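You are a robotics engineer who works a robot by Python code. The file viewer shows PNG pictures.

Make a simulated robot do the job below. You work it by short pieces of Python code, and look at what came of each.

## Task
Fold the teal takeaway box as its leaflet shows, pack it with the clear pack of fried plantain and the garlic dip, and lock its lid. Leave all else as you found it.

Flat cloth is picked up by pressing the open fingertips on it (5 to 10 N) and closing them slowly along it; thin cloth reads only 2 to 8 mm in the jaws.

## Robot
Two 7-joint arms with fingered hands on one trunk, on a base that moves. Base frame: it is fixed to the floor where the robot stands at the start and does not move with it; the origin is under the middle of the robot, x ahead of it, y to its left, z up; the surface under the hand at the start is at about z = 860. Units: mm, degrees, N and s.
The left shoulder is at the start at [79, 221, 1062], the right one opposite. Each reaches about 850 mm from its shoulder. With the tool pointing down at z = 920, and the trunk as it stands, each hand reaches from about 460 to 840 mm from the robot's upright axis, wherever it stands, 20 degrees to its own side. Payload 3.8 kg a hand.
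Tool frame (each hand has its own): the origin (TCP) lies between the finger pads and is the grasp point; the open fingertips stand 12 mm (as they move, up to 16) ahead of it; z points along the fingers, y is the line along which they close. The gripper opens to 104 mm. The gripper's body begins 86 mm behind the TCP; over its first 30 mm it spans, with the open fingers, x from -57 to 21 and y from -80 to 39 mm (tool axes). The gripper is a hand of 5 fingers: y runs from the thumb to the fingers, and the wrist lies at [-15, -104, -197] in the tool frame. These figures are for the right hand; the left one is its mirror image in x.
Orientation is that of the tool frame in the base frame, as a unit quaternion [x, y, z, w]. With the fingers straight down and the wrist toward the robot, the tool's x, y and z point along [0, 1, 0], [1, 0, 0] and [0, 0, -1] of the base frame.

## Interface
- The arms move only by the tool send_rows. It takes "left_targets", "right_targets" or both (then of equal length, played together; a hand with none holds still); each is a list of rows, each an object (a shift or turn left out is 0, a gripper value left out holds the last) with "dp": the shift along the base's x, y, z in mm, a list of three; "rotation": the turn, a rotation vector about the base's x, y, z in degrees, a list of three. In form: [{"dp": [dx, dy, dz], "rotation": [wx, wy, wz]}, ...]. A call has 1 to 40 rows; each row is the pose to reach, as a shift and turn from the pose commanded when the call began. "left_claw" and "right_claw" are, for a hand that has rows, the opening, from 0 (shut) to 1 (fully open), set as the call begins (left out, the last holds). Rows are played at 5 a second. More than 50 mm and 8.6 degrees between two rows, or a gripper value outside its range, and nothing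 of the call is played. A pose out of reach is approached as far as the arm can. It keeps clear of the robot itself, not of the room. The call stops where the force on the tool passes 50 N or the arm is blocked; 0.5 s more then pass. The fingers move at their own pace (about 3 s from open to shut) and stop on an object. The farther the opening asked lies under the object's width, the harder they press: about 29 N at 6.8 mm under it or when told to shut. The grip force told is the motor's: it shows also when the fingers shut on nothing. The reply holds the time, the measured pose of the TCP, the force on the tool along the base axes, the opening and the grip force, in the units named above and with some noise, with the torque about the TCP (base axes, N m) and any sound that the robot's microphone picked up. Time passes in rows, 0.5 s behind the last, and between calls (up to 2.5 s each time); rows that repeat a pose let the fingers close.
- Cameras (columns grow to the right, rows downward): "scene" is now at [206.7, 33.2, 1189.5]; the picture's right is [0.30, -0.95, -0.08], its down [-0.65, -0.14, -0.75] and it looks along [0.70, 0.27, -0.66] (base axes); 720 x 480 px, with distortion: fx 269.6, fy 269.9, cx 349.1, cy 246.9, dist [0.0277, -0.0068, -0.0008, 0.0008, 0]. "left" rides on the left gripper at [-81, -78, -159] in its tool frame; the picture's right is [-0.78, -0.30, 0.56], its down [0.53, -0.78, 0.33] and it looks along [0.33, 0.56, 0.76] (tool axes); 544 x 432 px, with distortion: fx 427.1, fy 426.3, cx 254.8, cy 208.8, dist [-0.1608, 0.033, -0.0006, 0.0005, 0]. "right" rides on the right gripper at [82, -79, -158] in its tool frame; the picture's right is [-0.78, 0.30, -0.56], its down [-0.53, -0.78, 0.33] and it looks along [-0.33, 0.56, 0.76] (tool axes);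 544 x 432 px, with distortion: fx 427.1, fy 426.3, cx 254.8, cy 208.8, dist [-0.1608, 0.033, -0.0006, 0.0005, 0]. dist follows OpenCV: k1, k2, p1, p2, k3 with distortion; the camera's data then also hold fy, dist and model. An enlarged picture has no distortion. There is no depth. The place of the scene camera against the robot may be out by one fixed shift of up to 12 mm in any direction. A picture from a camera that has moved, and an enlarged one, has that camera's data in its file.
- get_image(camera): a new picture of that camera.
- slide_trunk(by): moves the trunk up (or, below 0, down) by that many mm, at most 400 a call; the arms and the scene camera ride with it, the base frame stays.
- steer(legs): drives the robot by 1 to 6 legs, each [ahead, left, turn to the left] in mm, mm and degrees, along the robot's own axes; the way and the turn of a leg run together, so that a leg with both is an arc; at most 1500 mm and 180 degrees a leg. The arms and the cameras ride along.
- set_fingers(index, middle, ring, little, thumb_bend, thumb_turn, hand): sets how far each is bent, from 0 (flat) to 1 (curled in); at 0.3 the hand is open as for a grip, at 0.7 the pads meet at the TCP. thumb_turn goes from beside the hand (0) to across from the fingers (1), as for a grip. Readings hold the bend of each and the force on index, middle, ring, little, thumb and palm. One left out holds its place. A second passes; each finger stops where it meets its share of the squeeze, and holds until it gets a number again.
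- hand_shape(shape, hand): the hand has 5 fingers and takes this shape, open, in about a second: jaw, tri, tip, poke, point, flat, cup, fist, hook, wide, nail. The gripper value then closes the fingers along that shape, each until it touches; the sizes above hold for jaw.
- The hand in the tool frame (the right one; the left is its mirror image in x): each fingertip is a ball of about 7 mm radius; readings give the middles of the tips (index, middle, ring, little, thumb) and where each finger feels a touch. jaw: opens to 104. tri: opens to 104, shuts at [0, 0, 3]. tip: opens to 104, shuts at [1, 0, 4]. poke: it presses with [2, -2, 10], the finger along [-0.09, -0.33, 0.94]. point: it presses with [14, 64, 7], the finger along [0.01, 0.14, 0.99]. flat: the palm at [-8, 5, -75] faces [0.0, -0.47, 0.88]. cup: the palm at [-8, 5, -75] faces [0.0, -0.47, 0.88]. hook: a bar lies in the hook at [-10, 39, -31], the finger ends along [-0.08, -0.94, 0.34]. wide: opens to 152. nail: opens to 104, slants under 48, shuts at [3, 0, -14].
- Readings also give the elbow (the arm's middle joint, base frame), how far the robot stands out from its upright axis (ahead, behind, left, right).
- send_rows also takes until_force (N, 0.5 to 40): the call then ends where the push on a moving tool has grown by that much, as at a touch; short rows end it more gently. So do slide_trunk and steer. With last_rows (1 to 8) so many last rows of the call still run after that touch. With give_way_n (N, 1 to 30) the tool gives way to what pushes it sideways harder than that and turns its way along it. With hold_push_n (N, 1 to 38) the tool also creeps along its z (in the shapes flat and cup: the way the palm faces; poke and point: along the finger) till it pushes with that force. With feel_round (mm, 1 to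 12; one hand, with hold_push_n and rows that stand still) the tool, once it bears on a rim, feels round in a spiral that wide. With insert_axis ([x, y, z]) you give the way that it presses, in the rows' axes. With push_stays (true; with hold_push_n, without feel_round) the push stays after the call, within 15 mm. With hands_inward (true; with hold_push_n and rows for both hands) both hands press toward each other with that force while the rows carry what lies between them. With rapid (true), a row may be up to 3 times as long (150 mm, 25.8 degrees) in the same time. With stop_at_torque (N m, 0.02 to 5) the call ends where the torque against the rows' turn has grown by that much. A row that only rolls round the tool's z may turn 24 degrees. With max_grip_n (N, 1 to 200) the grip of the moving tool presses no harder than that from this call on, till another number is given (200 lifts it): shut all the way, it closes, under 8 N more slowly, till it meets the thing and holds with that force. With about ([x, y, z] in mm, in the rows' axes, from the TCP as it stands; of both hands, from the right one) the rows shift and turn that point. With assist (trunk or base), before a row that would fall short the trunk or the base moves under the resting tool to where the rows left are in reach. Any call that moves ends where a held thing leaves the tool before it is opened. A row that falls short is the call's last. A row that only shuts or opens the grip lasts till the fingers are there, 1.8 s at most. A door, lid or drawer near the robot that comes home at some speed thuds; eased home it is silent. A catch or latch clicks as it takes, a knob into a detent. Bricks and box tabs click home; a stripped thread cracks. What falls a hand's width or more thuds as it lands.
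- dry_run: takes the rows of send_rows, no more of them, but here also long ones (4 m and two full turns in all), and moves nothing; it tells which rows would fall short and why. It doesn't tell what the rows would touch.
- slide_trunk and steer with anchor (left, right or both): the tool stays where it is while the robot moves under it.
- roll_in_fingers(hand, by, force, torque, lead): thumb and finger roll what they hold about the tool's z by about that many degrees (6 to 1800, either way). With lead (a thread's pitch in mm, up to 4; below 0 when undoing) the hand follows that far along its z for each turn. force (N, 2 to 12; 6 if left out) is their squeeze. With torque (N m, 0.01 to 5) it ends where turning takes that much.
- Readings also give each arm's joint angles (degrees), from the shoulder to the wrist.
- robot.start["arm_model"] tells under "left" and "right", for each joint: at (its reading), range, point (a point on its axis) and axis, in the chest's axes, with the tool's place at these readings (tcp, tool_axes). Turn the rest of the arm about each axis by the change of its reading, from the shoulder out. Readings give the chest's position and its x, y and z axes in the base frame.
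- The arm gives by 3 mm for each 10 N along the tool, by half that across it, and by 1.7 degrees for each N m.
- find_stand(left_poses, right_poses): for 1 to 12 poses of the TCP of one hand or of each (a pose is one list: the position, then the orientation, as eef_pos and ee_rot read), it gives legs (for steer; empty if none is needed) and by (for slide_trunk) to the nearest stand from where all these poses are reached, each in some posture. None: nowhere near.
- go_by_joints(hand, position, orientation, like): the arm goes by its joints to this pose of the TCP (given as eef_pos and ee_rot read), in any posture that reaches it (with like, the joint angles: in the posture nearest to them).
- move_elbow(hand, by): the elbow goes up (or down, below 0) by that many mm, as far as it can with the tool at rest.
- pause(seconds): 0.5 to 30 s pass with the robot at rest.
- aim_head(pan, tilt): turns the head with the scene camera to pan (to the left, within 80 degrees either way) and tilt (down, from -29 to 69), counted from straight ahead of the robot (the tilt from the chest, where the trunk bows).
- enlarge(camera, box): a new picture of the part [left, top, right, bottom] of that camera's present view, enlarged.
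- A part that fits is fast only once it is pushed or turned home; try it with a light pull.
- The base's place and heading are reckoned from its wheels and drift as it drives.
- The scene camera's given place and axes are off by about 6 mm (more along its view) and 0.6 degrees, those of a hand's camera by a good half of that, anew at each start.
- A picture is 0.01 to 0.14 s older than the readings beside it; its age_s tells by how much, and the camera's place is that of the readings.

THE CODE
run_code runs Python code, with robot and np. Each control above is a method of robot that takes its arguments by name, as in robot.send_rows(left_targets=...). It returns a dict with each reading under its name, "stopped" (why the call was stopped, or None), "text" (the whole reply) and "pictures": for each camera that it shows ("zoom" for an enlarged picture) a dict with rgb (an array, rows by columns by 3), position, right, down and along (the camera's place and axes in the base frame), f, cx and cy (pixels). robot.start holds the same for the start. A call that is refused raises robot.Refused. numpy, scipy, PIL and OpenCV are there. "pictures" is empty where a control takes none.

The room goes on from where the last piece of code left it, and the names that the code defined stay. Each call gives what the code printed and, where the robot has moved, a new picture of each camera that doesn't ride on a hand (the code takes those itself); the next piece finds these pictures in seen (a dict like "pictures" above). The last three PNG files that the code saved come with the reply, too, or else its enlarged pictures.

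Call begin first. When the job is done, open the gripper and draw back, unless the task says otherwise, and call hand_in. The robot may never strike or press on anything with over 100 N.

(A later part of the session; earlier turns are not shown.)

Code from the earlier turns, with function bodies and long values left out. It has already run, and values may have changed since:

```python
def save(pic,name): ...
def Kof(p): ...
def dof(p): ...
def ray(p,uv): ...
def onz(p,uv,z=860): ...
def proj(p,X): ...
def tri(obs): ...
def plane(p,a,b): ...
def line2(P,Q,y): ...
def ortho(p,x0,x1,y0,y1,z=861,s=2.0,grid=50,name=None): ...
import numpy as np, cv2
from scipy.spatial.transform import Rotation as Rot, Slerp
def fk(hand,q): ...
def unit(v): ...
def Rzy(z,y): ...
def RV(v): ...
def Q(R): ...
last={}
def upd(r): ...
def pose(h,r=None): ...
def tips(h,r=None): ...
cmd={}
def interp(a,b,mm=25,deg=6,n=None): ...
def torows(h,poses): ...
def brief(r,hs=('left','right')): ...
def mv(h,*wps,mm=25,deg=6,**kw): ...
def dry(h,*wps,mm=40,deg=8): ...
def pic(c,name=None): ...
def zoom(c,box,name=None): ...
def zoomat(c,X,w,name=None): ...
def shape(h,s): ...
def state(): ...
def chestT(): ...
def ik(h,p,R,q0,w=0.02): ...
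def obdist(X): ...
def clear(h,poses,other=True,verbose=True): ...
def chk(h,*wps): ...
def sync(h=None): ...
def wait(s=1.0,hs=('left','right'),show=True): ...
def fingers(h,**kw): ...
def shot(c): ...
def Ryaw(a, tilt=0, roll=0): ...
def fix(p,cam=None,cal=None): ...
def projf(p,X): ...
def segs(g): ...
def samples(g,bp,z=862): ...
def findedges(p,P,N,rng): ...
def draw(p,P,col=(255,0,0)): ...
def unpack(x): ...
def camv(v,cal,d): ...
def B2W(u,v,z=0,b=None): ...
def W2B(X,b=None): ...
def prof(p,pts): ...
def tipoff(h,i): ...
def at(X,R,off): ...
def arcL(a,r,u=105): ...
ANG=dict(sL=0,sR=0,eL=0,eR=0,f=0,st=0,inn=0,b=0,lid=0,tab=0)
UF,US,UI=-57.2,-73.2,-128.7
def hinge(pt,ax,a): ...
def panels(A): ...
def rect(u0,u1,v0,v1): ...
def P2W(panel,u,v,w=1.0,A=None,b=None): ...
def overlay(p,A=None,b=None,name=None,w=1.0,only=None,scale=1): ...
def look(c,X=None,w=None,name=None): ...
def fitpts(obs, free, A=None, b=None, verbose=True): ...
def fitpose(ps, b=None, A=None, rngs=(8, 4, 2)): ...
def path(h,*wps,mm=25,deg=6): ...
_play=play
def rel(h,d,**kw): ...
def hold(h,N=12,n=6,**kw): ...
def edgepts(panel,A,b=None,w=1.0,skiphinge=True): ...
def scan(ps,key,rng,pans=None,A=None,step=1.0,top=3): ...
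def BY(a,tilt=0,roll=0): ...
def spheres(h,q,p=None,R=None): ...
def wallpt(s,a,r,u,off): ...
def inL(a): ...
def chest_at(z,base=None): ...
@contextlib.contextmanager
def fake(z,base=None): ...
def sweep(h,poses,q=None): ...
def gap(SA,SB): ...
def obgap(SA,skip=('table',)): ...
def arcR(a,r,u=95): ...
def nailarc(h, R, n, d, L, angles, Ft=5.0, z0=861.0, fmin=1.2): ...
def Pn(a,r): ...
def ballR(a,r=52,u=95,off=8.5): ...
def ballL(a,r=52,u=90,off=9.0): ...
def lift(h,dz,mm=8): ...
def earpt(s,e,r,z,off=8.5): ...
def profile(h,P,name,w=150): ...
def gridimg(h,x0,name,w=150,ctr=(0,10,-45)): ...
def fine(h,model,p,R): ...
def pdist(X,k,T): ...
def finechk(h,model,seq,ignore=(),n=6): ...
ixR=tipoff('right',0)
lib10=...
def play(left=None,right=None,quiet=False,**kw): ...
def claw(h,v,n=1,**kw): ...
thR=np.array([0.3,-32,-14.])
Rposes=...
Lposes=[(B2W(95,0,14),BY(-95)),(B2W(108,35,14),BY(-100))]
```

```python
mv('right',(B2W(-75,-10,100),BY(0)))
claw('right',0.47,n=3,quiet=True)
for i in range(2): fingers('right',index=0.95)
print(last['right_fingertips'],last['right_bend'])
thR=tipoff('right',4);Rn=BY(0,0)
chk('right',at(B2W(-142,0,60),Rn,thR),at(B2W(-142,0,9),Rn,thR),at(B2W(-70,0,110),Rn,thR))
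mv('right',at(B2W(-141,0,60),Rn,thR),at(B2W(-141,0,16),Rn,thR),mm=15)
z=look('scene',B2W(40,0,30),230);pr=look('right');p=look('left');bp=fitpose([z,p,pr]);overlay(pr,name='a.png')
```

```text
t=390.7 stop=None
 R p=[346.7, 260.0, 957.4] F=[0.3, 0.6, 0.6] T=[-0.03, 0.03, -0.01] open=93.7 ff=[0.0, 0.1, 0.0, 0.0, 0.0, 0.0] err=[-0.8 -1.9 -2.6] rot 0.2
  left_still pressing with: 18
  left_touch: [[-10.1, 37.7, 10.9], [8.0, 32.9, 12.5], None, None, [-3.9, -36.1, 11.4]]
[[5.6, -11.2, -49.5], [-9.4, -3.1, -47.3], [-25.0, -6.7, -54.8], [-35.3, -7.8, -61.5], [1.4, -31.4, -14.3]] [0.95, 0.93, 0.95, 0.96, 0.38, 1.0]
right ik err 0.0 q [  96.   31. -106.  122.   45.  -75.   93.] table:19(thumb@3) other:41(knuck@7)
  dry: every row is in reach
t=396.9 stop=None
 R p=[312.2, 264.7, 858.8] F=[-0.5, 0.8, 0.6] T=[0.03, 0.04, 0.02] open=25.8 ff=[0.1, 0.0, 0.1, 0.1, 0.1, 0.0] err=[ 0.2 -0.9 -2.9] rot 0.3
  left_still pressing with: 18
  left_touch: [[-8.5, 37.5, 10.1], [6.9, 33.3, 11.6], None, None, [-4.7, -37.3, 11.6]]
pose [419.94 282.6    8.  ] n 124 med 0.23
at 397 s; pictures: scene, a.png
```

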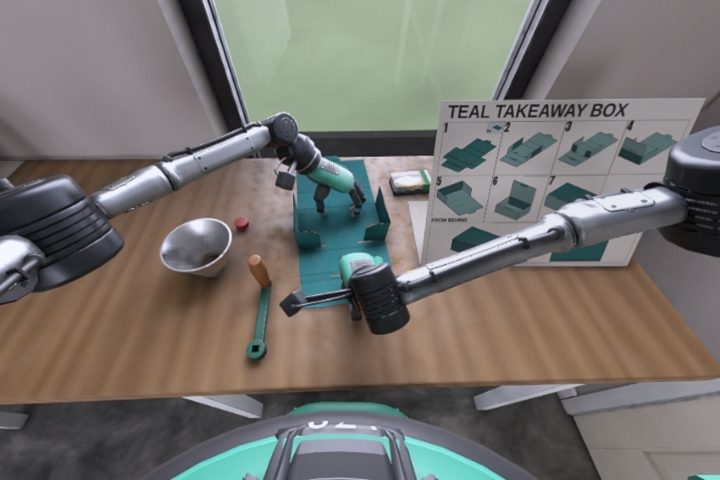

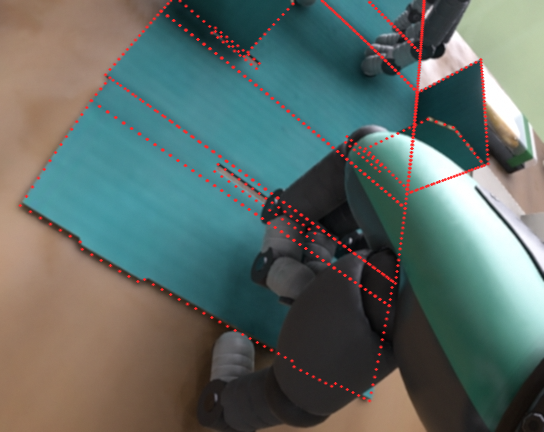

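```python
Rn=BY(0,0)
r=mv('right',at(B2W(-140,0,4),Rn,thR),mm=1,until_force=1.5);print(W2B(tips('right'))[4], (np.array(r['right_touch'][4])-thR) if r.get('right_touch') else None)
d=unit(BY(0)[:,1]*[1,1,0]);p0=cmd['right'][0].copy()
for k in (4,6,7.5,9,10.5,12,13.5):
    r=mv('right',p0+d*k,mm=1.5,quiet=True);print(W2B(tips('right'))[4],r['right_contact_force'],r['right_finger forces'][4],r.get('right_touch'))
    if np.array(r['right_contact_force'])@-d>3.3: break
nR=thR+[0,4.5,8.5]
out=nailarc('right',Rn,nR,d,128.5,[1.5,3,5,8,12],Ft=3.5,fmin=0.4)
pr=look('right',name='a.png');p=look('left',name='b.png')
```

```text
t=399.5 stop=stopped in row 10 (right hand): the force on the tool changed by as much as was asked; the commanded pose now lies on the row's line, as far along as the tool got
 R p=[313.0, 267.1, 856.1] F=[0.4, -0.2, 0.8] T=[-0.02, -0.01, -0.02] open=25.7 ff=[0.1, 0.0, 0.0, 0.1, 0.1, 0.0] err=[0.8 1.4 1.2] rot 0.3
  left_still pressing with: 18
  left_touch: [[-8.8, 36.5, 11.5], [8.0, 33.4, 12.6], None, None, [-4.6, -37.8, 11.7]]
  stopped in row 10 (right hand): the force on the tool changed by as much as was asked; the commanded pose now lies on the row's line, as far along as the tool got
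[-139.51    0.95   10.27] None
[-135.79   -0.59    8.67] [-0.2, 0.3, 0.4] 0.7 [None, None, None, None, [-2.9, -27.0, -4.7]]
[-134.03    0.97    9.11] [0.3, 0.3, 1.5] 2.3 [None, None, None, None, [-3.3, -26.8, -6.2]]
[-133.37   -0.04   10.01] [-0.5, 0.9, 2.5] 2.2 [None, None, None, None, [-2.4, -26.7, -5.8]]
[-131.98   -0.94    7.51] [-2.3, 0.3, 1.9] 3.5 [None, None, None, None, [-2.2, -27.8, -5.6]]
[-132.05   -2.28    8.2 ] [-2.1, -0.7, 0.8] 3.1 [None, None, None, None, [-1.9, -27.9, -5.7]]
[-132.39   -1.12    7.2 ] [-4.8, 0.1, 2.7] 7.0 [None, None, None, None, [-2.3, -27.9, -4.6]]
a 2 r 125.6 F [-3.8 -0.7  0.5] Fr 3.9 ff [0.0, 0.0, 0.0, 0.0, 4.2, 0.0]
a 3 r 125.8 F [-3.7 -0.4  0.2] Fr 3.7 ff [0.0, 0.0, 0.0, 0.0, 4.2, 0.0]
a 5 r 125.9 F [-3.9 -1.6 -0.9] Fr 4.0 ff [0.1, 0.0, 0.1, 0.0, 3.9, 0.0]
a 8 r 126.1 F [-4.7 -0.2  0.4] Fr 4.7 ff [0.0, 0.0, 0.1, 0.0, 4.2, 0.0]
a 12 r 126.6 F [-3.1 -1.1  0. ] Fr 3.2 ff [0.1, 0.0, 0.0, 0.1, 3.8, 0.1]
at 407 s; pictures: scene, a.png, b.png
```

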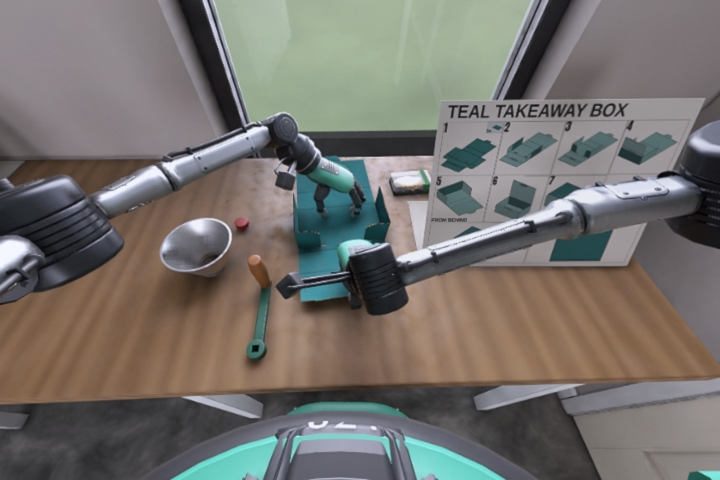

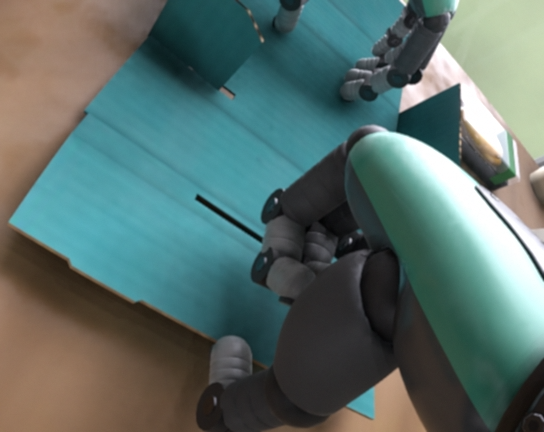

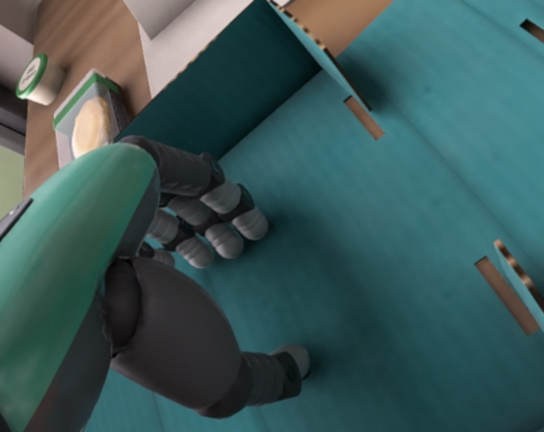

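```python
H=out[0];print(W2B(H))
def nailarc2(h,R,n,d,H,angles,Ft=3.0,fmin=0.4,gain=0.6,drift=0.0):
    sync(h);pc=cmd[h][0]+cmd[h][1]@n;r=np.hypot((H-pc)@d,pc[2]-H[2]);a0=np.degrees(np.arctan2(pc[2]-H[2],(H-pc)@d))
    def P(a,r): return H-d*r*np.cos(np.radians(a))+np.array([0,0,r*np.sin(np.radians(a))])
    rp=r
    for a in angles:
        k=max(2,int(abs(a-a0)/2));r-=drift*abs(a-a0)
        res=play(**{h:[at(P(x,y),R,n) for x,y in zip(np.linspace(a0,a,k+1)[1:],np.linspace(rp,r,k+1)[1:])]},quiet=True);a0=a;rp=r
        F=np.array(res[h+'_contact_force']);er=unit(P(a,1)-H);Fr=F@er
        print('a %.0f r %.1f F %s Fr %.1f ff %s'%(a,r,F,Fr,res[h+'_finger forces']))
        if max(res[h+'_finger forces'])<fmin or res['stopped']: print('lost');return None
        r-=np.clip((Ft-Fr)*gain,-1.5,1.5)
    return H,r
out=nailarc2('right',Rn,nR,d,H,[17,23,30,37,44,51,58,65],Ft=3.0,drift=0.05)
z=look('scene',B2W(-20,0,50),200,'a.png');pr=look('right',name='b.png');p=look('left',name='c.png')
```

```text
[ 1.71 -0.38  1.  ]
a 17 r 126.5 F [-2.8  0.   1.5] Fr 3.1 ff [0.1, 0.0, 0.0, 0.1, 2.6, 0.0]
a 23 r 126.2 F [-3.  -1.9  1.6] Fr 3.6 ff [0.1, 0.1, 0.1, 0.0, 3.4, 0.0]
a 30 r 126.3 F [0.1 0.1 0.2] Fr 0.0 ff [0.0, 0.0, 0.0, 0.0, 0.0, 0.0]
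lost
at 410 s; pictures: scene, a.png, b.png, c.png
```

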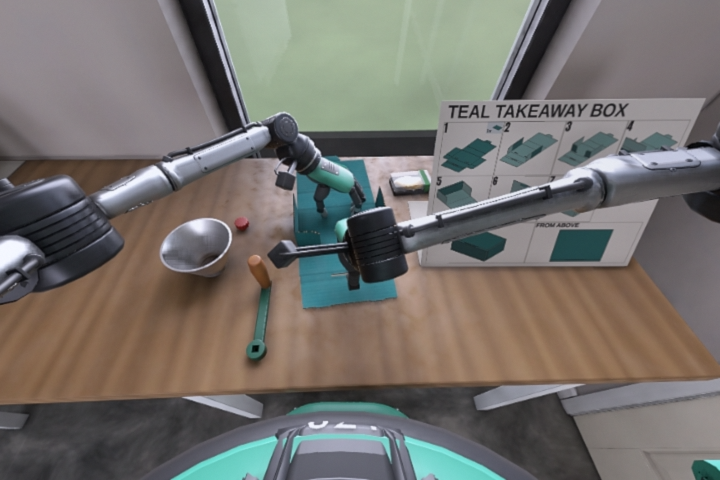

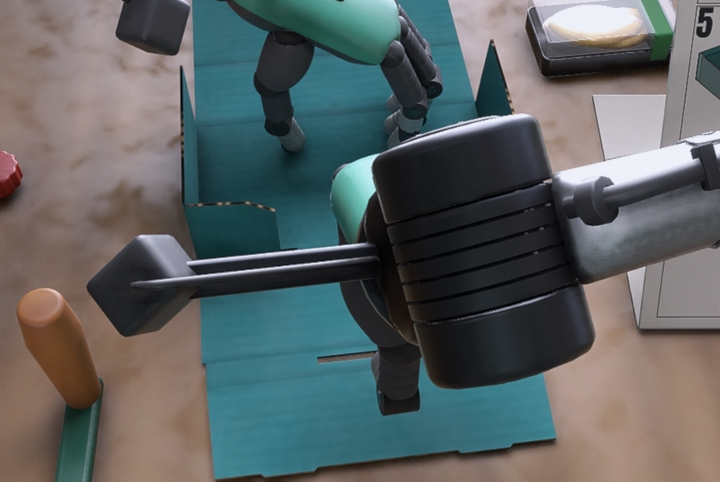

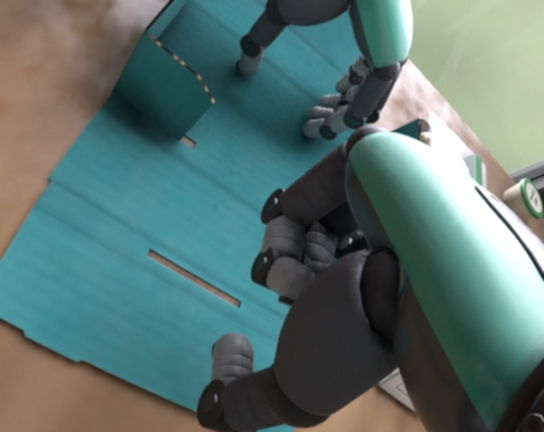

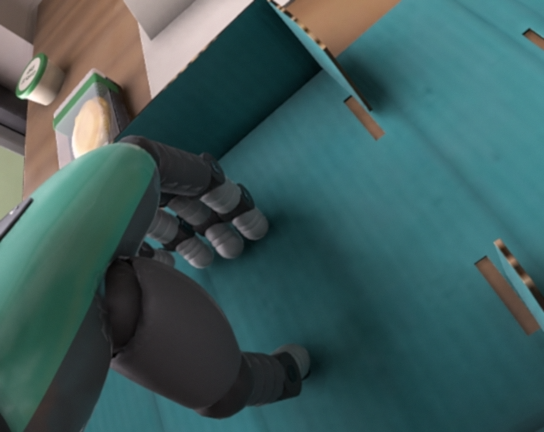

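```python
mv('right',at(B2W(-142,0,65),Rn,thR),at(B2W(-142,0,22),Rn,thR),mm=15,quiet=True)
z=look('scene',B2W(-40,0,10),200);pr=look('right');p=look('left');bp=fitpose([z,p,pr]);f0=scan([z,pr],'f',(-2,12),['inn'],step=.5);overlay(pr,name='a.png')
Rn=BY(0,0)
if f0<1:
    mv('right',at(B2W(-140,0,15),Rn,thR),mm=4,quiet=True)
    r=mv('right',at(B2W(-140,0,4),Rn,thR),mm=1,until_force=1.5,quiet=True)
    d=unit(BY(0)[:,1]*[1,1,0]);p0=cmd['right'][0].copy()
    for k in (6,9,11,12.5,14,15.5,17):
        r=mv('right',p0+d*k,mm=1.5,quiet=True);print(W2B(tips('right'))[4],r['right_contact_force'],r['right_finger forces'][4],r.get('right_touch'))
        if np.array(r['right_contact_force'])@-d>6: break
    H=B2W(0,0,1)
    out=nailarc2('right',Rn,nR,d,H,[1.5,4,8,12],Ft=6.5)
    if out: out=nailarc2('right',Rn,nR,d,H,[16,20,24,28,33,38,44,50,57,64],Ft=6.0,drift=0.1)
    z=look('scene',B2W(-20,0,50),200,'a.png');pr=look('right',name='b.png');p=look('left',name='c.png')
```

```text
pose [420.52 282.95   7.84] n 79 med 0.48
f [(1.0, 138), (12.0, 53), (-2.0, 28)]
at 412 s; pictures: scene, a.png
```

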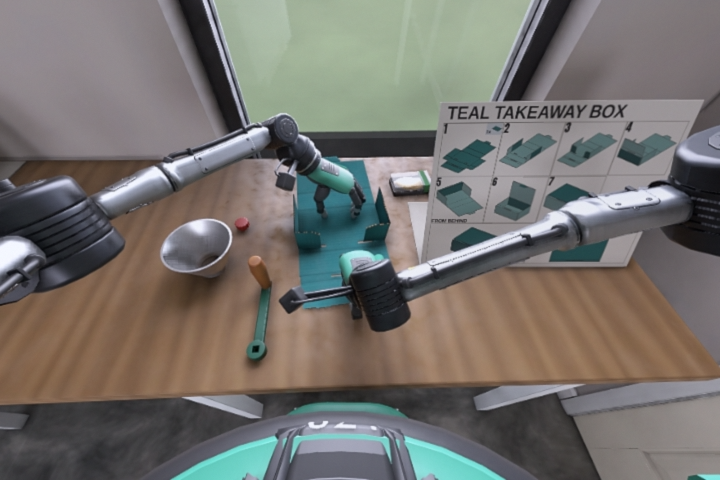

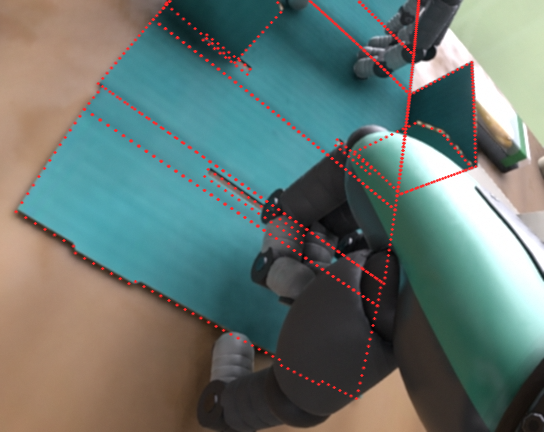

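```python
mv('right',at(B2W(-140,0,15),Rn,thR),mm=4,quiet=True)
r=mv('right',at(B2W(-140,0,4),Rn,thR),mm=1,until_force=1.5,quiet=True)
d=unit(BY(0)[:,1]*[1,1,0]);p0=cmd['right'][0].copy()
for k in (6,9,11,12.5,14,15.5,17):
    r=mv('right',p0+d*k,mm=1.5,quiet=True);print(W2B(tips('right'))[4],r['right_contact_force'],r['right_finger forces'][4],r.get('right_touch'))
    if np.array(r['right_contact_force'])@-d>6: break
H=B2W(0,0,1)
out=nailarc2('right',Rn,nR,d,H,[1.5,4,8,12],Ft=6.5)
if out: out=nailarc2('right',Rn,nR,d,H,[16,20,24,28,33,38,44,50,57,64],Ft=6.0,drift=0.1)
z=look('scene',B2W(-20,0,50),200,'a.png');pr=look('right',name='b.png');p=look('left',name='c.png')
```

```text
t=414.7 stop=stopped in row 9 (right hand): the force on the tool changed by as much as was asked; the commanded pose now lies on the row's line, as far along as the tool got
 R p=[312.2, 267.5, 854.9] F=[1.5, -0.2, -0.1] T=[-0.03, -0.03, 0.0] open=25.8 ff=[0.0, 0.0, 0.1, 0.1, 0.1, 0.0] err=[-1.   0.7 -0.3] rot 0.2
  left_still pressing with: 18
  left_touch: [[-8.8, 37.1, 10.8], [7.0, 32.6, 11.4], None, None, [-4.6, -38.0, 11.0]]
  stopped in row 9 (right hand): the force on the tool changed by as much as was asked; the commanded pose now lies on the row's line, as far along as the tool got
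[-135.      0.87   10.2 ] [-0.6, 0.0, 0.3] 0.1 None
[-134.37   -0.52    8.59] [-3.4, -0.7, 0.7] 3.6 [None, None, None, None, [-2.2, -29.4, -4.8]]
[-132.26   -0.17    7.59] [-4.5, -1.3, 0.4] 4.7 [None, None, None, None, [-1.7, -28.9, -4.6]]
[-130.38    0.28    8.29] [-6.7, -0.6, 1.0] 7.8 [None, None, None, None, [-1.9, -30.2, -5.2]]
a 2 r 122.8 F [-5.9 -0.8 -0.4] Fr 5.9 ff [0.1, 0.0, 0.0, 0.1, 6.2, 0.0]
a 4 r 122.5 F [-5.1 -0.5  0.8] Fr 5.2 ff [0.0, 0.0, 0.0, 0.0, 5.5, 0.1]
a 8 r 121.7 F [-7.3 -1.5  1. ] Fr 7.5 ff [0.0, 0.0, 0.0, 0.0, 7.9, 0.0]
a 12 r 122.3 F [-5.7 -0.7  1.1] Fr 5.8 ff [0.0, 0.0, 0.0, 0.0, 5.5, 0.0]
a 16 r 122.3 F [-4.7 -0.2  1.1] Fr 4.8 ff [0.0, 0.0, 0.0, 0.0, 5.2, 0.0]
a 20 r 121.2 F [-3.4  0.3  1.5] Fr 3.6 ff [0.0, 0.0, 0.0, 0.0, 4.3, 0.0]
a 24 r 119.3 F [-2.7 -0.3  1.8] Fr 3.2 ff [0.1, 0.1, 0.0, 0.0, 4.2, 0.1]
a 28 r 117.4 F [-3.2  0.4  2.3] Fr 3.8 ff [0.1, 0.0, 0.0, 0.0, 3.5, 0.1]
a 33 r 115.6 F [-2.4  0.5  2. ] Fr 3.0 ff [0.0, 0.0, 0.0, 0.1, 2.6, 0.0]
a 38 r 113.6 F [-2.3 -0.3  1.6] Fr 2.8 ff [0.1, 0.1, 0.1, 0.0, 2.2, 0.0]
a 44 r 111.5 F [-1.1  0.8 -0.8] Fr 0.1 ff [0.0, 0.0, 0.0, 0.0, 2.1, 0.0]
a 50 r 109.4 F [-1.3  0.9  0.6] Fr 1.2 ff [0.0, 0.0, 0.1, 0.0, 1.7, 0.1]
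a 57 r 107.2 F [-0.7 -0.6 -0.4] Fr 0.1 ff [0.0, 0.0, 0.0, 0.0, 1.0, 0.0]
a 64 r 105.0 F [-0.5 -0.6  1.2] Fr 1.3 ff [0.0, 0.0, 0.0, 0.1, 0.9, 0.0]
at 430 s; pictures: scene, a.png, b.png, c.png
```

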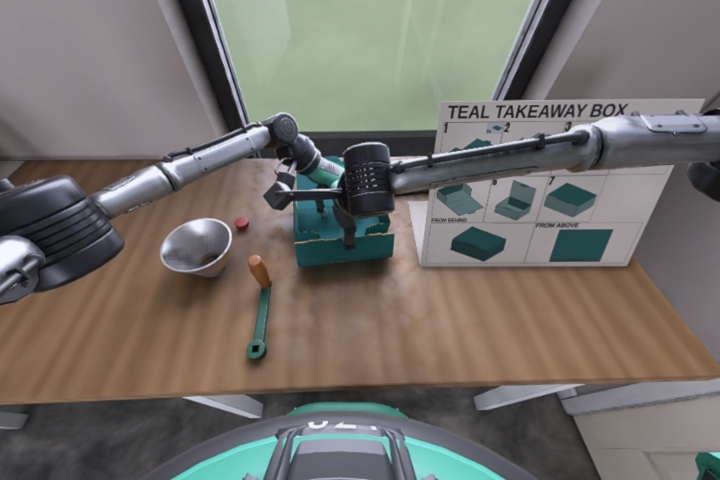

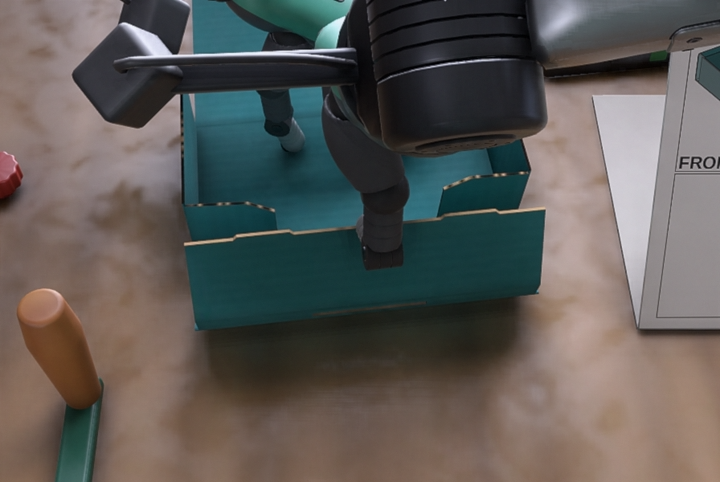

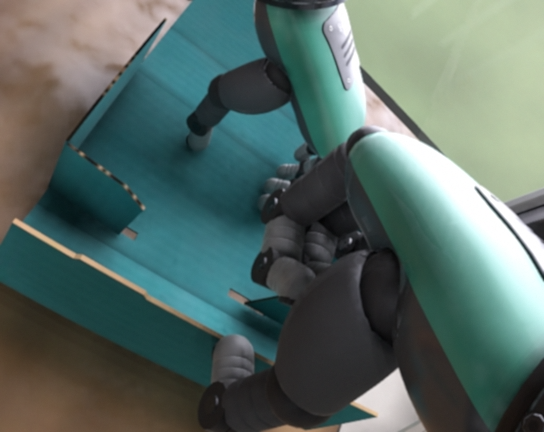

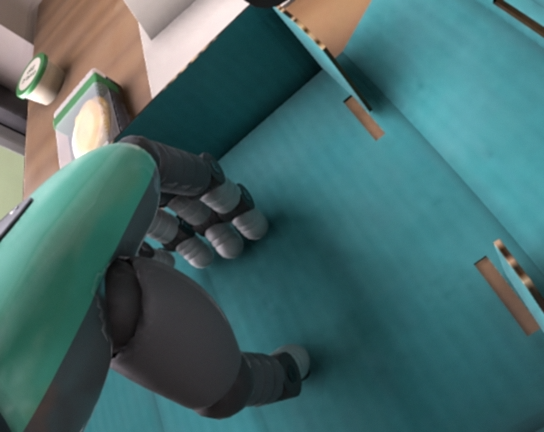

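```python
A,_=fitpts([(z,(185,243),'inn',(UI,90.7,1)),(z,(545,209),'inn',(UI,-90.7,1)),(z,(197,330),'f',(UF,96,0)),(z,(540,293),'f',(UF,-96,0)),(pr,(15,220),'inn',(UI,90.7,1))],['f','st','inn'],A={**ANG,'f':35,'st':30,'inn':25})
overlay(z,A,name='a.png')
def Pn(a,r): return at(H-d*r*np.cos(np.radians(a))+np.array([0,0,r*np.sin(np.radians(a))]),Rn,nR)
play(right=[Pn(a,r) for a,r in [(62,109),(58,114),(54,119),(50,123),(45,127),(40,131),(35,136),(30,142),(27,150)]])
z=look('scene',B2W(-20,0,50),200,'b.png');pr=look('right',name='c.png');p=look('left')
```

```text
{'f': 27.9, 'st': 40.2, 'inn': 32.7} [420.52 282.95   7.84] res [-1.   1.2 -0.6 -0.5 -2.5 -0.  -2.1  0.4 -0.8 -0.9]
t=431.8 stop=None
 R p=[316.7, 267.2, 923.1] F=[0.3, -0.4, -0.6] T=[-0.02, 0.05, 0.0] open=26.3 ff=[0.1, 0.0, 0.1, 0.1, 0.1, 0.0] err=[ 1.7  0.2 -0.2] rot 0.2
  left_still pressing with: 18
  left_touch: [[-9.6, 36.7, 11.5], [7.4, 33.0, 11.4], None, None, [-3.9, -37.0, 10.4]]
at 432 s; pictures: scene, a.png, b.png, c.png
```

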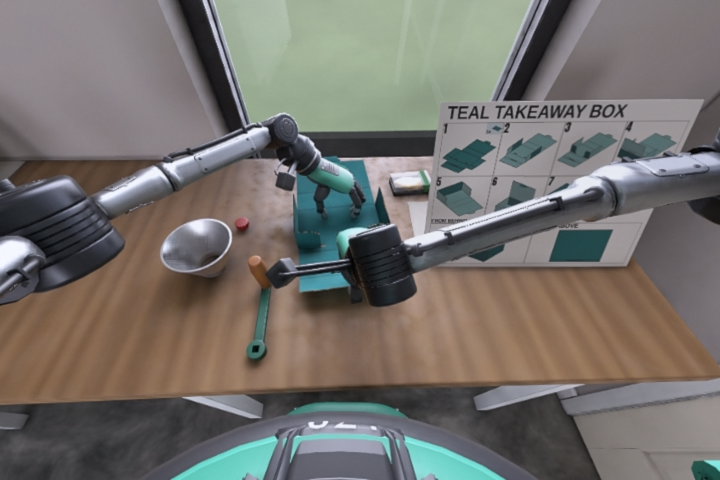

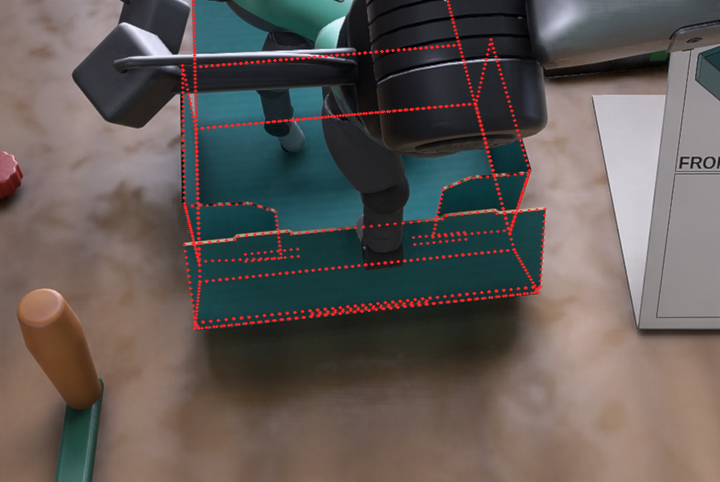

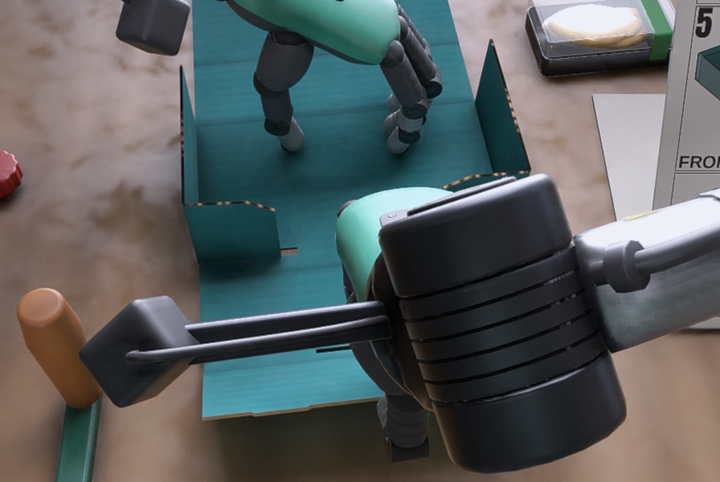

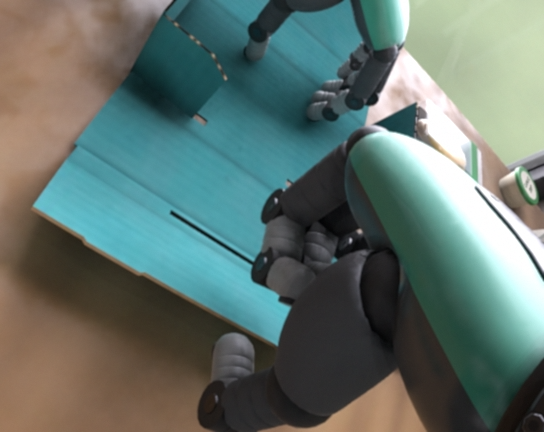

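```python
A,_=fitpts([(z,(203,418),'inn',(UI,90.7,1)),(z,(203,363),'f',(UF,96,1)),(pr,(33,208),'inn',(UI,90.7,1)),(pr,(75,146),'f',(UF,96,1)),(pr,(171,213),'st',(-64,31.4,1))],['f','st','inn'],A={**ANG,'f':5,'st':10,'inn':10})
ANG.update(A);overlay(z,name='a.png');overlay(pr,name='b.png')
print(W2B(P2W('inn',UI,0)),W2B(P2W('st',US,0)),W2B(P2W('f',UF,0)))
```

```text
{'f': 0.3, 'st': 41.3, 'inn': -7.9} [420.52 282.95   7.84] res [-0.4  2.5 -1.8 -0.2 -0.2 -2.6 -1.9 -1.2 -2.8 -2. ]
[-115.33   -0.     42.7 ] [-69.17   0.    11.89] [-57.2   -0.     1.27]
at 432 s; pictures: a.png, b.png
```

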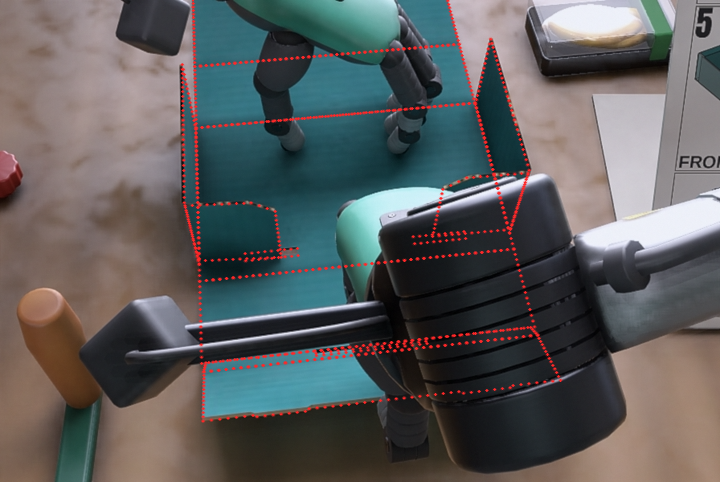

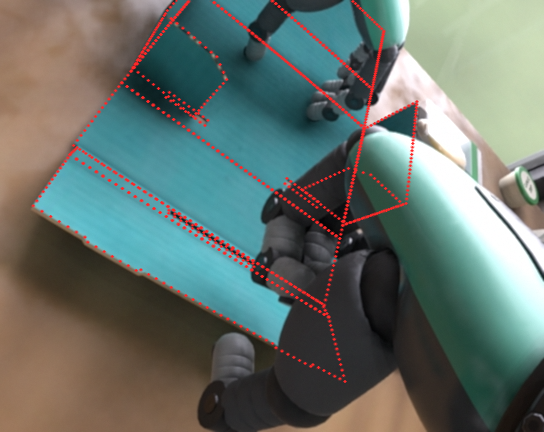

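```python
ANG.update(f=3,st=15,inn=17)
lift('left',14)
w=[(B2W(106,33,28),BY(-100)),(B2W(106,33,17),BY(-100))]
chk('left',*w)
mv('left',w[0],left_claw=0.33,mm=8,quiet=True);wait(.5,show=False);mv('left',w[1],mm=6,quiet=True);hold('left',18,n=8)
print(W2B(tips('left')))
mv('right',at(B2W(-150,-30,140),BY(0,10),thR),mm=15,quiet=True)
shape('right','jaw');wait(1.5,show=False);print(last['right_fingertips'])
thJ=tipoff('right',4);Rj=BY(0,45)
w=[at(B2W(-140,-30,90),Rj,thJ),at(B2W(-135,-30,16),Rj,thJ),at(B2W(-100,-30,14),Rj,thJ),at(B2W(-60,-30,35),Rj,thJ),at(B2W(-2,-30,48),Rj,thJ)]
chk('right',*w)
```

```text
left ik err 0.0 q [ 67.  24. -72.  59. 100. -67. -68.] table:28(thumb@1)
  dry: every row is in reach
t=437.6 stop=None
 L p=[522.2, 331.3, 874.1] F=[0.0, 2.5, 18.0] T=[0.38, 0.08, 0.01] open=35.2 ff=[2.4, 0.8, 0.0, 0.0, 14.4, 0.0] err=[ 1.2  0.  10.1] rot 0.7
  left_mean force: [-1.17, 1.29, 15.31]
  left_still pressing with: 18
  left_touch: [[-9.8, 24.3, 11.9], [6.8, 23.1, 12.3], None, None, [-4.2, -28.5, 12.2]]
  right_mean force: [0.14, 0.07, 0.12]
[[ 98.29  11.82   9.87]
 [113.74   7.22  10.26]
 [129.01   5.27  14.15]
 [145.2    0.7   26.25]
 [111.8   58.33  11.  ]]
!! right off target by 8 mm 1.2 deg ['right hand out of reach, approached as far as the arm can: row 6 (row 6: joint 4 at its end (1 is at the shoulder); short by 7.0 mm and 1.0 degrees)']
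[[6.1, 53.7, 3.7], [-11.1, 58.5, 3.4], [-26.3, 60.3, -0.1], [-42.3, 57.2, -18.6], [0.1, -59.0, 2.1]]
right ik err 10.9 q [ 101.   18. -138.  117.   -8.  -88.  134.] table:22(thumb@6)
  dry: right hand would fall short: row 1, 2, 3, 4, 5, 6 (row 1: joint 4 at its end (1 is at the shoulder); short by 3.0 mm and 6.0 degrees; another posture of the arm reaches the last pose; with assist the robot looks for a place from which the rows are in reach)
at 442 s; pictures: scene
```

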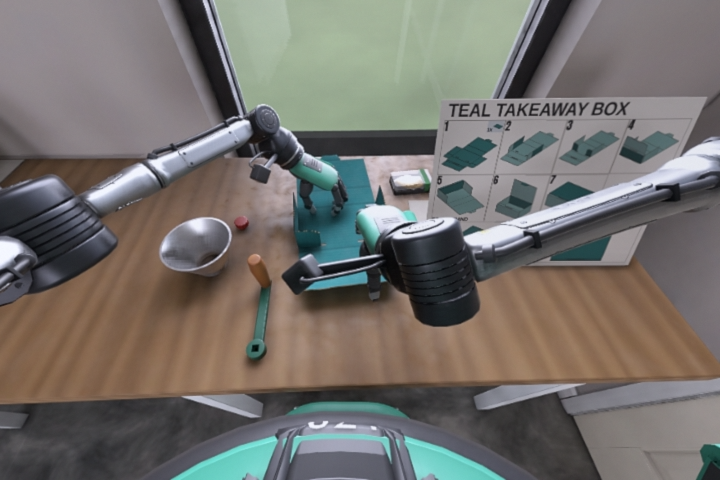

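```python
Rposes=[at(B2W(-140,-30,90),Rj,thJ),at(B2W(-135,-30,16),Rj,thJ),at(B2W(-2,-30,48),Rj,thJ),at(B2W(-88,-30,60),BY(0,40),[0,-36,3]),(B2W(8,-30,30),BY(0,-10))]
Lposes=[(B2W(106,33,14),BY(-100))]
for base in [(-85,285,-20),(-100,290,-22),(-110,300,-25)]:
    with fake(1240,base):
        q=np.array([86,30,-112,115,30,-70,95.]);o=[];SR=[]
        for p_ in Rposes:
            S,e,q=sweep('right',[p_],q);SR+=S;o.append('%.0f/j4 %.0f j6 %.0f j7 %.0f j2 %.0f'%(e,q[3],q[5],q[6],q[1]))
        SL,e,ql=sweep('left',Lposes)
    print(base,o,'| L',round(e),np.round(ql),gap(SL,SR),obgap(SR),obgap(SL))
lift('left',25)
print(pose('left')[0],pose('right')[0])
r=upd(robot.steer(legs=[[-68,0,-20]],anchor='both'));sync();brief(r);state()
```

```text
(-85, 285, -20) ['0/j4 126 j6 -80 j7 109 j2 23', '0/j4 115 j6 -78 j7 115 j2 19', '0/j4 92 j6 -61 j7 115 j2 9', '0/j4 114 j6 -72 j7 111 j2 18', '0/j4 68 j6 -64 j7 47 j2 -0'] | L 0 [ 61.  46. -65.  65. 104. -63. -67.] (25, 'knuck', 'knuck') (72, 'board', 'knuck2') (92, 'crank', 'cam')
(-100, 290, -22) ['0/j4 123 j6 -75 j7 109 j2 22', '0/j4 112 j6 -74 j7 115 j2 18', '0/j4 88 j6 -56 j7 116 j2 7', '0/j4 111 j6 -68 j7 111 j2 17', '0/j4 61 j6 -63 j7 41 j2 -5'] | L 0 [ 61.  46. -64.  62. 105. -64. -69.] (25, 'knuck', 'knuck') (72, 'board', 'knuck2') (92, 'crank', 'cam')
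(-110, 300, -25) ['0/j4 120 j6 -70 j7 108 j2 21', '0/j4 109 j6 -69 j7 115 j2 17', '0/j4 83 j6 -52 j7 116 j2 4', '0/j4 107 j6 -63 j7 111 j2 15', '0/j4 53 j6 -62 j7 34 j2 -10'] | L 0 [ 60.  49. -64.  62. 106. -63. -69.] (25, 'knuck', 'knuck') (72, 'board', 'knuck2') (92, 'crank', 'cam')
[521.5 331.1 899.4] [313.1 240.  984.7]
t=447.1 stop=None
 L p=[520.5, 332.7, 897.8] F=[-0.2, 0.5, -0.3] T=[-0.02, -0.01, -0.01] open=34.0 ff=[0.0, 0.0, 0.0, 0.0, 0.0, 0.0] err=[-0.5  0.6 -1.2] rot 0.4
 R p=[311.6, 241.0, 985.2] F=[-0.4, 0.3, -1.0] T=[-0.03, -0.04, 0.03] open=102.9 ff=[0.0, 0.0, 0.1, 0.1, 0.1, 0.0] err=[1.1 0.3 0. ] rot 0.4
chest [-109.3, 290.7, 1237.9] pitch 3.4 base [-93.5, 285.0, -20.0] travel [-309.0, 147.0]
left jaw q [62.7, 46.2, -62.6, 64.8, 103.2, -66.8, -66.0] elbow [253.2, 598.0, 1135.2]
right jaw q [95.7, 20.7, -104.5, 119.6, 37.8, -67.9, 86.6] elbow [93.6, -98.7, 1241.2]
at 447 s; pictures: scene
```

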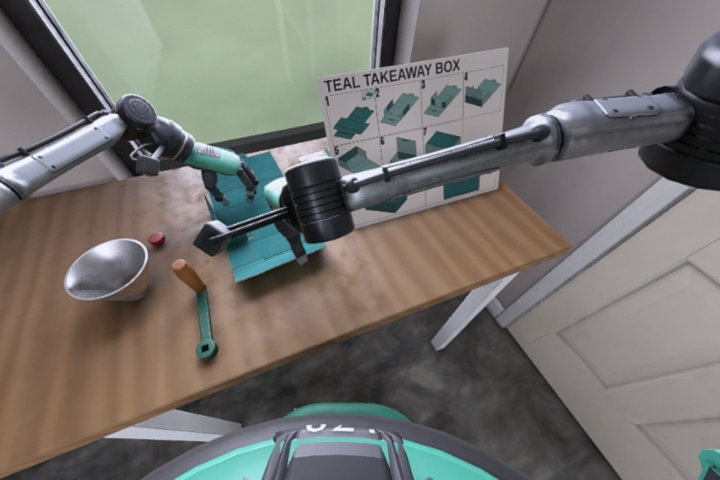

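```python
mv('right',(B2W(-90,0,150),BY(0,0)),quiet=True)
wait(.5,show=False)
z=look('scene',B2W(100,0,20),260);pr=look('right');p=look('left')
bold=bp.copy()
for q_ in (z,pr,p):
    try: b_=fitpose([q_],rngs=(12,8,4,2))
    except Exception as e: print(e)
overlay(z,name='a.png');overlay(pr,name='b.png');overlay(p,name='c.png')
```

```text
pose [419.75 282.84   7.78] n 19 med 0.03
pose [421.83 279.91   7.73] n 44 med 0.06
pose [420.79 281.63   7.77] n 20 med 0.04
at 449 s; pictures: scene, a.png, b.png, c.png
```

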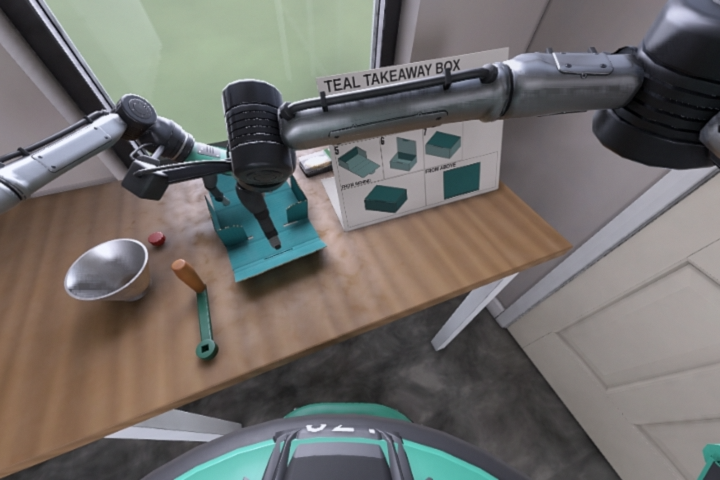

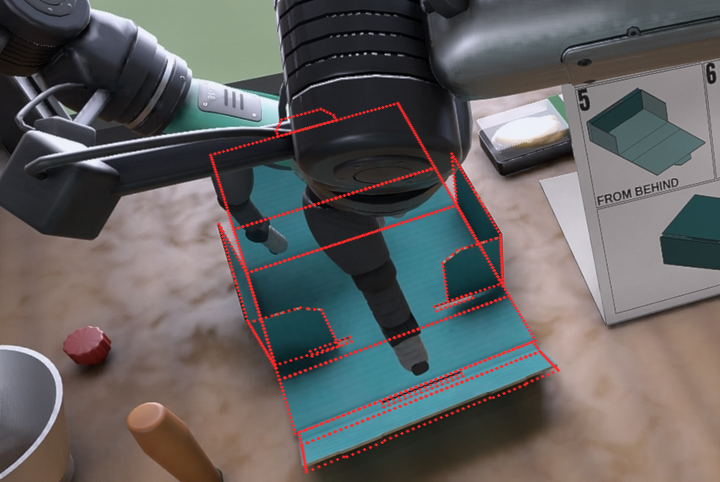

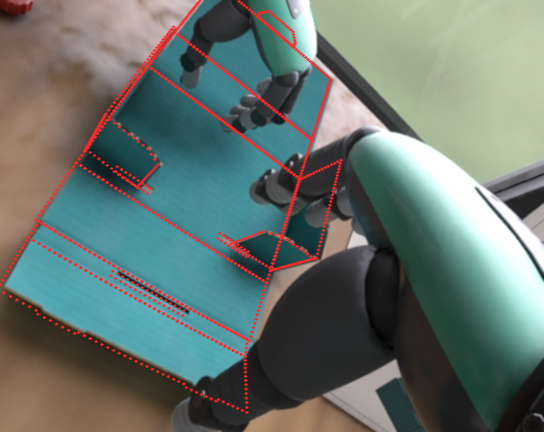

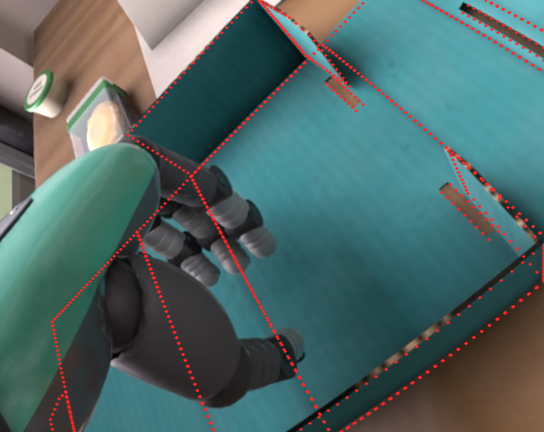

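```python
bp=np.array([421.1,281.2,7.76]);ANG.update(f=4,st=18,inn=14)
mv('left',(B2W(106,33,17),BY(-100)),mm=8,quiet=True);hold('left',18,n=8)
Rj=BY(0,45);thJ=tipoff('right',4)
w=[at(B2W(-140,-30,100),Rj,thJ),at(B2W(-138,-30,16),Rj,thJ)]
chk('right',*w,at(B2W(-100,-30,14),Rj,thJ),at(B2W(-60,-30,35),Rj,thJ),at(B2W(-2,-30,48),Rj,thJ))
mv('right',*w,mm=15,deg=5)
state();print(W2B(tips('right')))
z=look('scene',B2W(-60,0,40),200,'a.png');pr=look('right');overlay(pr,name='b.png')
```

```text
t=452.0 stop=None
 L p=[522.5, 329.2, 873.4] F=[-2.9, 2.8, 18.5] T=[0.42, 0.09, 0.02] open=35.0 ff=[2.4, 0.0, 0.0, 0.0, 15.8, 0.0] err=[0.2 0.1 9.4] rot 0.6
  left_mean force: [-1.21, 1.64, 14.48]
  left_still pressing with: 18
  left_touch: [[-9.4, 26.1, 11.9], None, None, None, [-4.1, -29.1, 11.9]]
  right_mean force: [0.17, -0.09, -0.06]
right ik err 0.0 q [  81.    9. -114.   90.  -19.  -58.  115.] board:70(knuck2@12) table:22(thumb@8)
  dry: every row is in reach
t=456.4 stop=None
 R p=[329.5, 238.0, 920.7] F=[0.7, 0.3, -0.9] T=[0.01, 0.0, 0.04] open=102.9 ff=[0.0, 0.0, 0.0, 0.0, 0.0, 0.1] err=[ 1.2 -0.2  1.5] rot 0.4
  left_still pressing with: 18
  left_touch: [[-9.5, 25.7, 12.5], None, None, None, [-2.6, -27.7, 12.4]]
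chest [-112.3, 290.6, 1237.8] pitch 3.2 base [-93.5, 285.0, -20.0] travel [-309.0, 147.0]
left jaw q [61.0, 43.5, -62.4, 60.9, 102.4, -65.3, -68.7] elbow [255.3, 585.8, 1123.7]
right jaw q [79.1, 18.2, -124.3, 113.9, -28.7, -77.9, 116.3] elbow [85.7, -85.9, 1151.5]
[[ -56.15  -24.27   96.21]
 [ -53.03  -41.46   99.91]
 [ -54.28  -56.63  103.73]
 [ -69.65  -72.54  114.62]
 [-136.63  -30.45   17.31]]
at 456 s; pictures: scene, a.png, b.png
```

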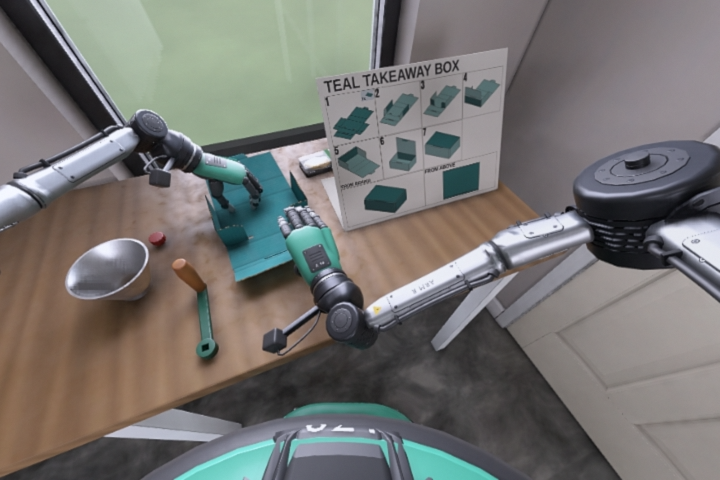

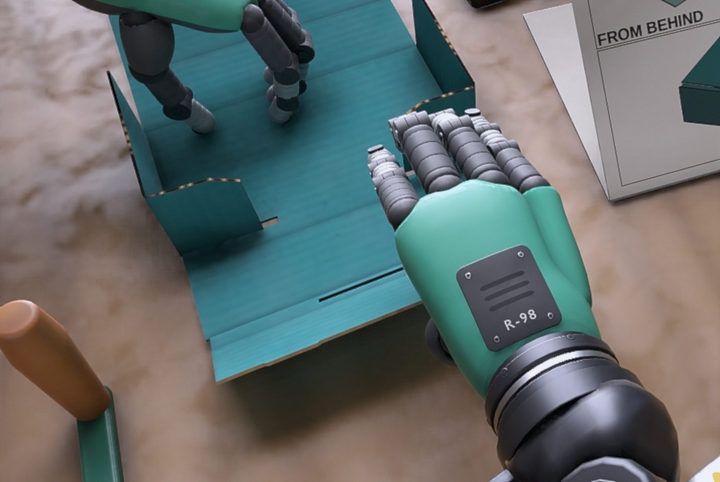

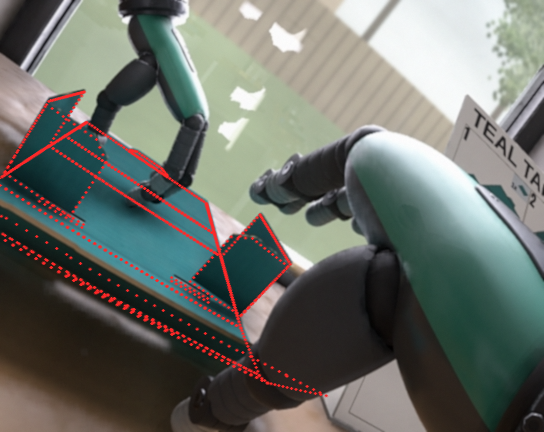

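```python
V=-30
def pol(r,a,v=V): return B2W(-r*np.cos(np.radians(a)),v,1+r*np.sin(np.radians(a)))
w=[at(B2W(-100,V,13),Rj,thJ),at(pol(88,11),Rj,thJ),at(pol(76,22),Rj,thJ),at(pol(67,34),Rj,thJ),at(pol(60,47),Rj,thJ)]
r=mv('right',*w,mm=5,until_force=6)
z=look('scene',B2W(-20,0,60),200,'a.png');pr=look('right',name='b.png');p=look('left',name='c.png')
```

```text
t=461.4 stop=None
 R p=[422.5, 250.2, 949.4] F=[-3.3, -1.6, 0.9] T=[0.01, 0.14, 0.0] open=97.7 ff=[0.0, 0.0, 0.0, 0.0, 2.4, 0.1] err=[-2.  -1.1  1.3] rot 0.4
  left_still pressing with: 18
  left_touch: [[-9.0, 25.5, 12.3], None, None, None, [-4.2, -28.0, 12.4]]
  right_touch: [None, None, None, None, [-0.6, -54.4, 5.2]]
at 462 s; pictures: scene, a.png, b.png, c.png
```

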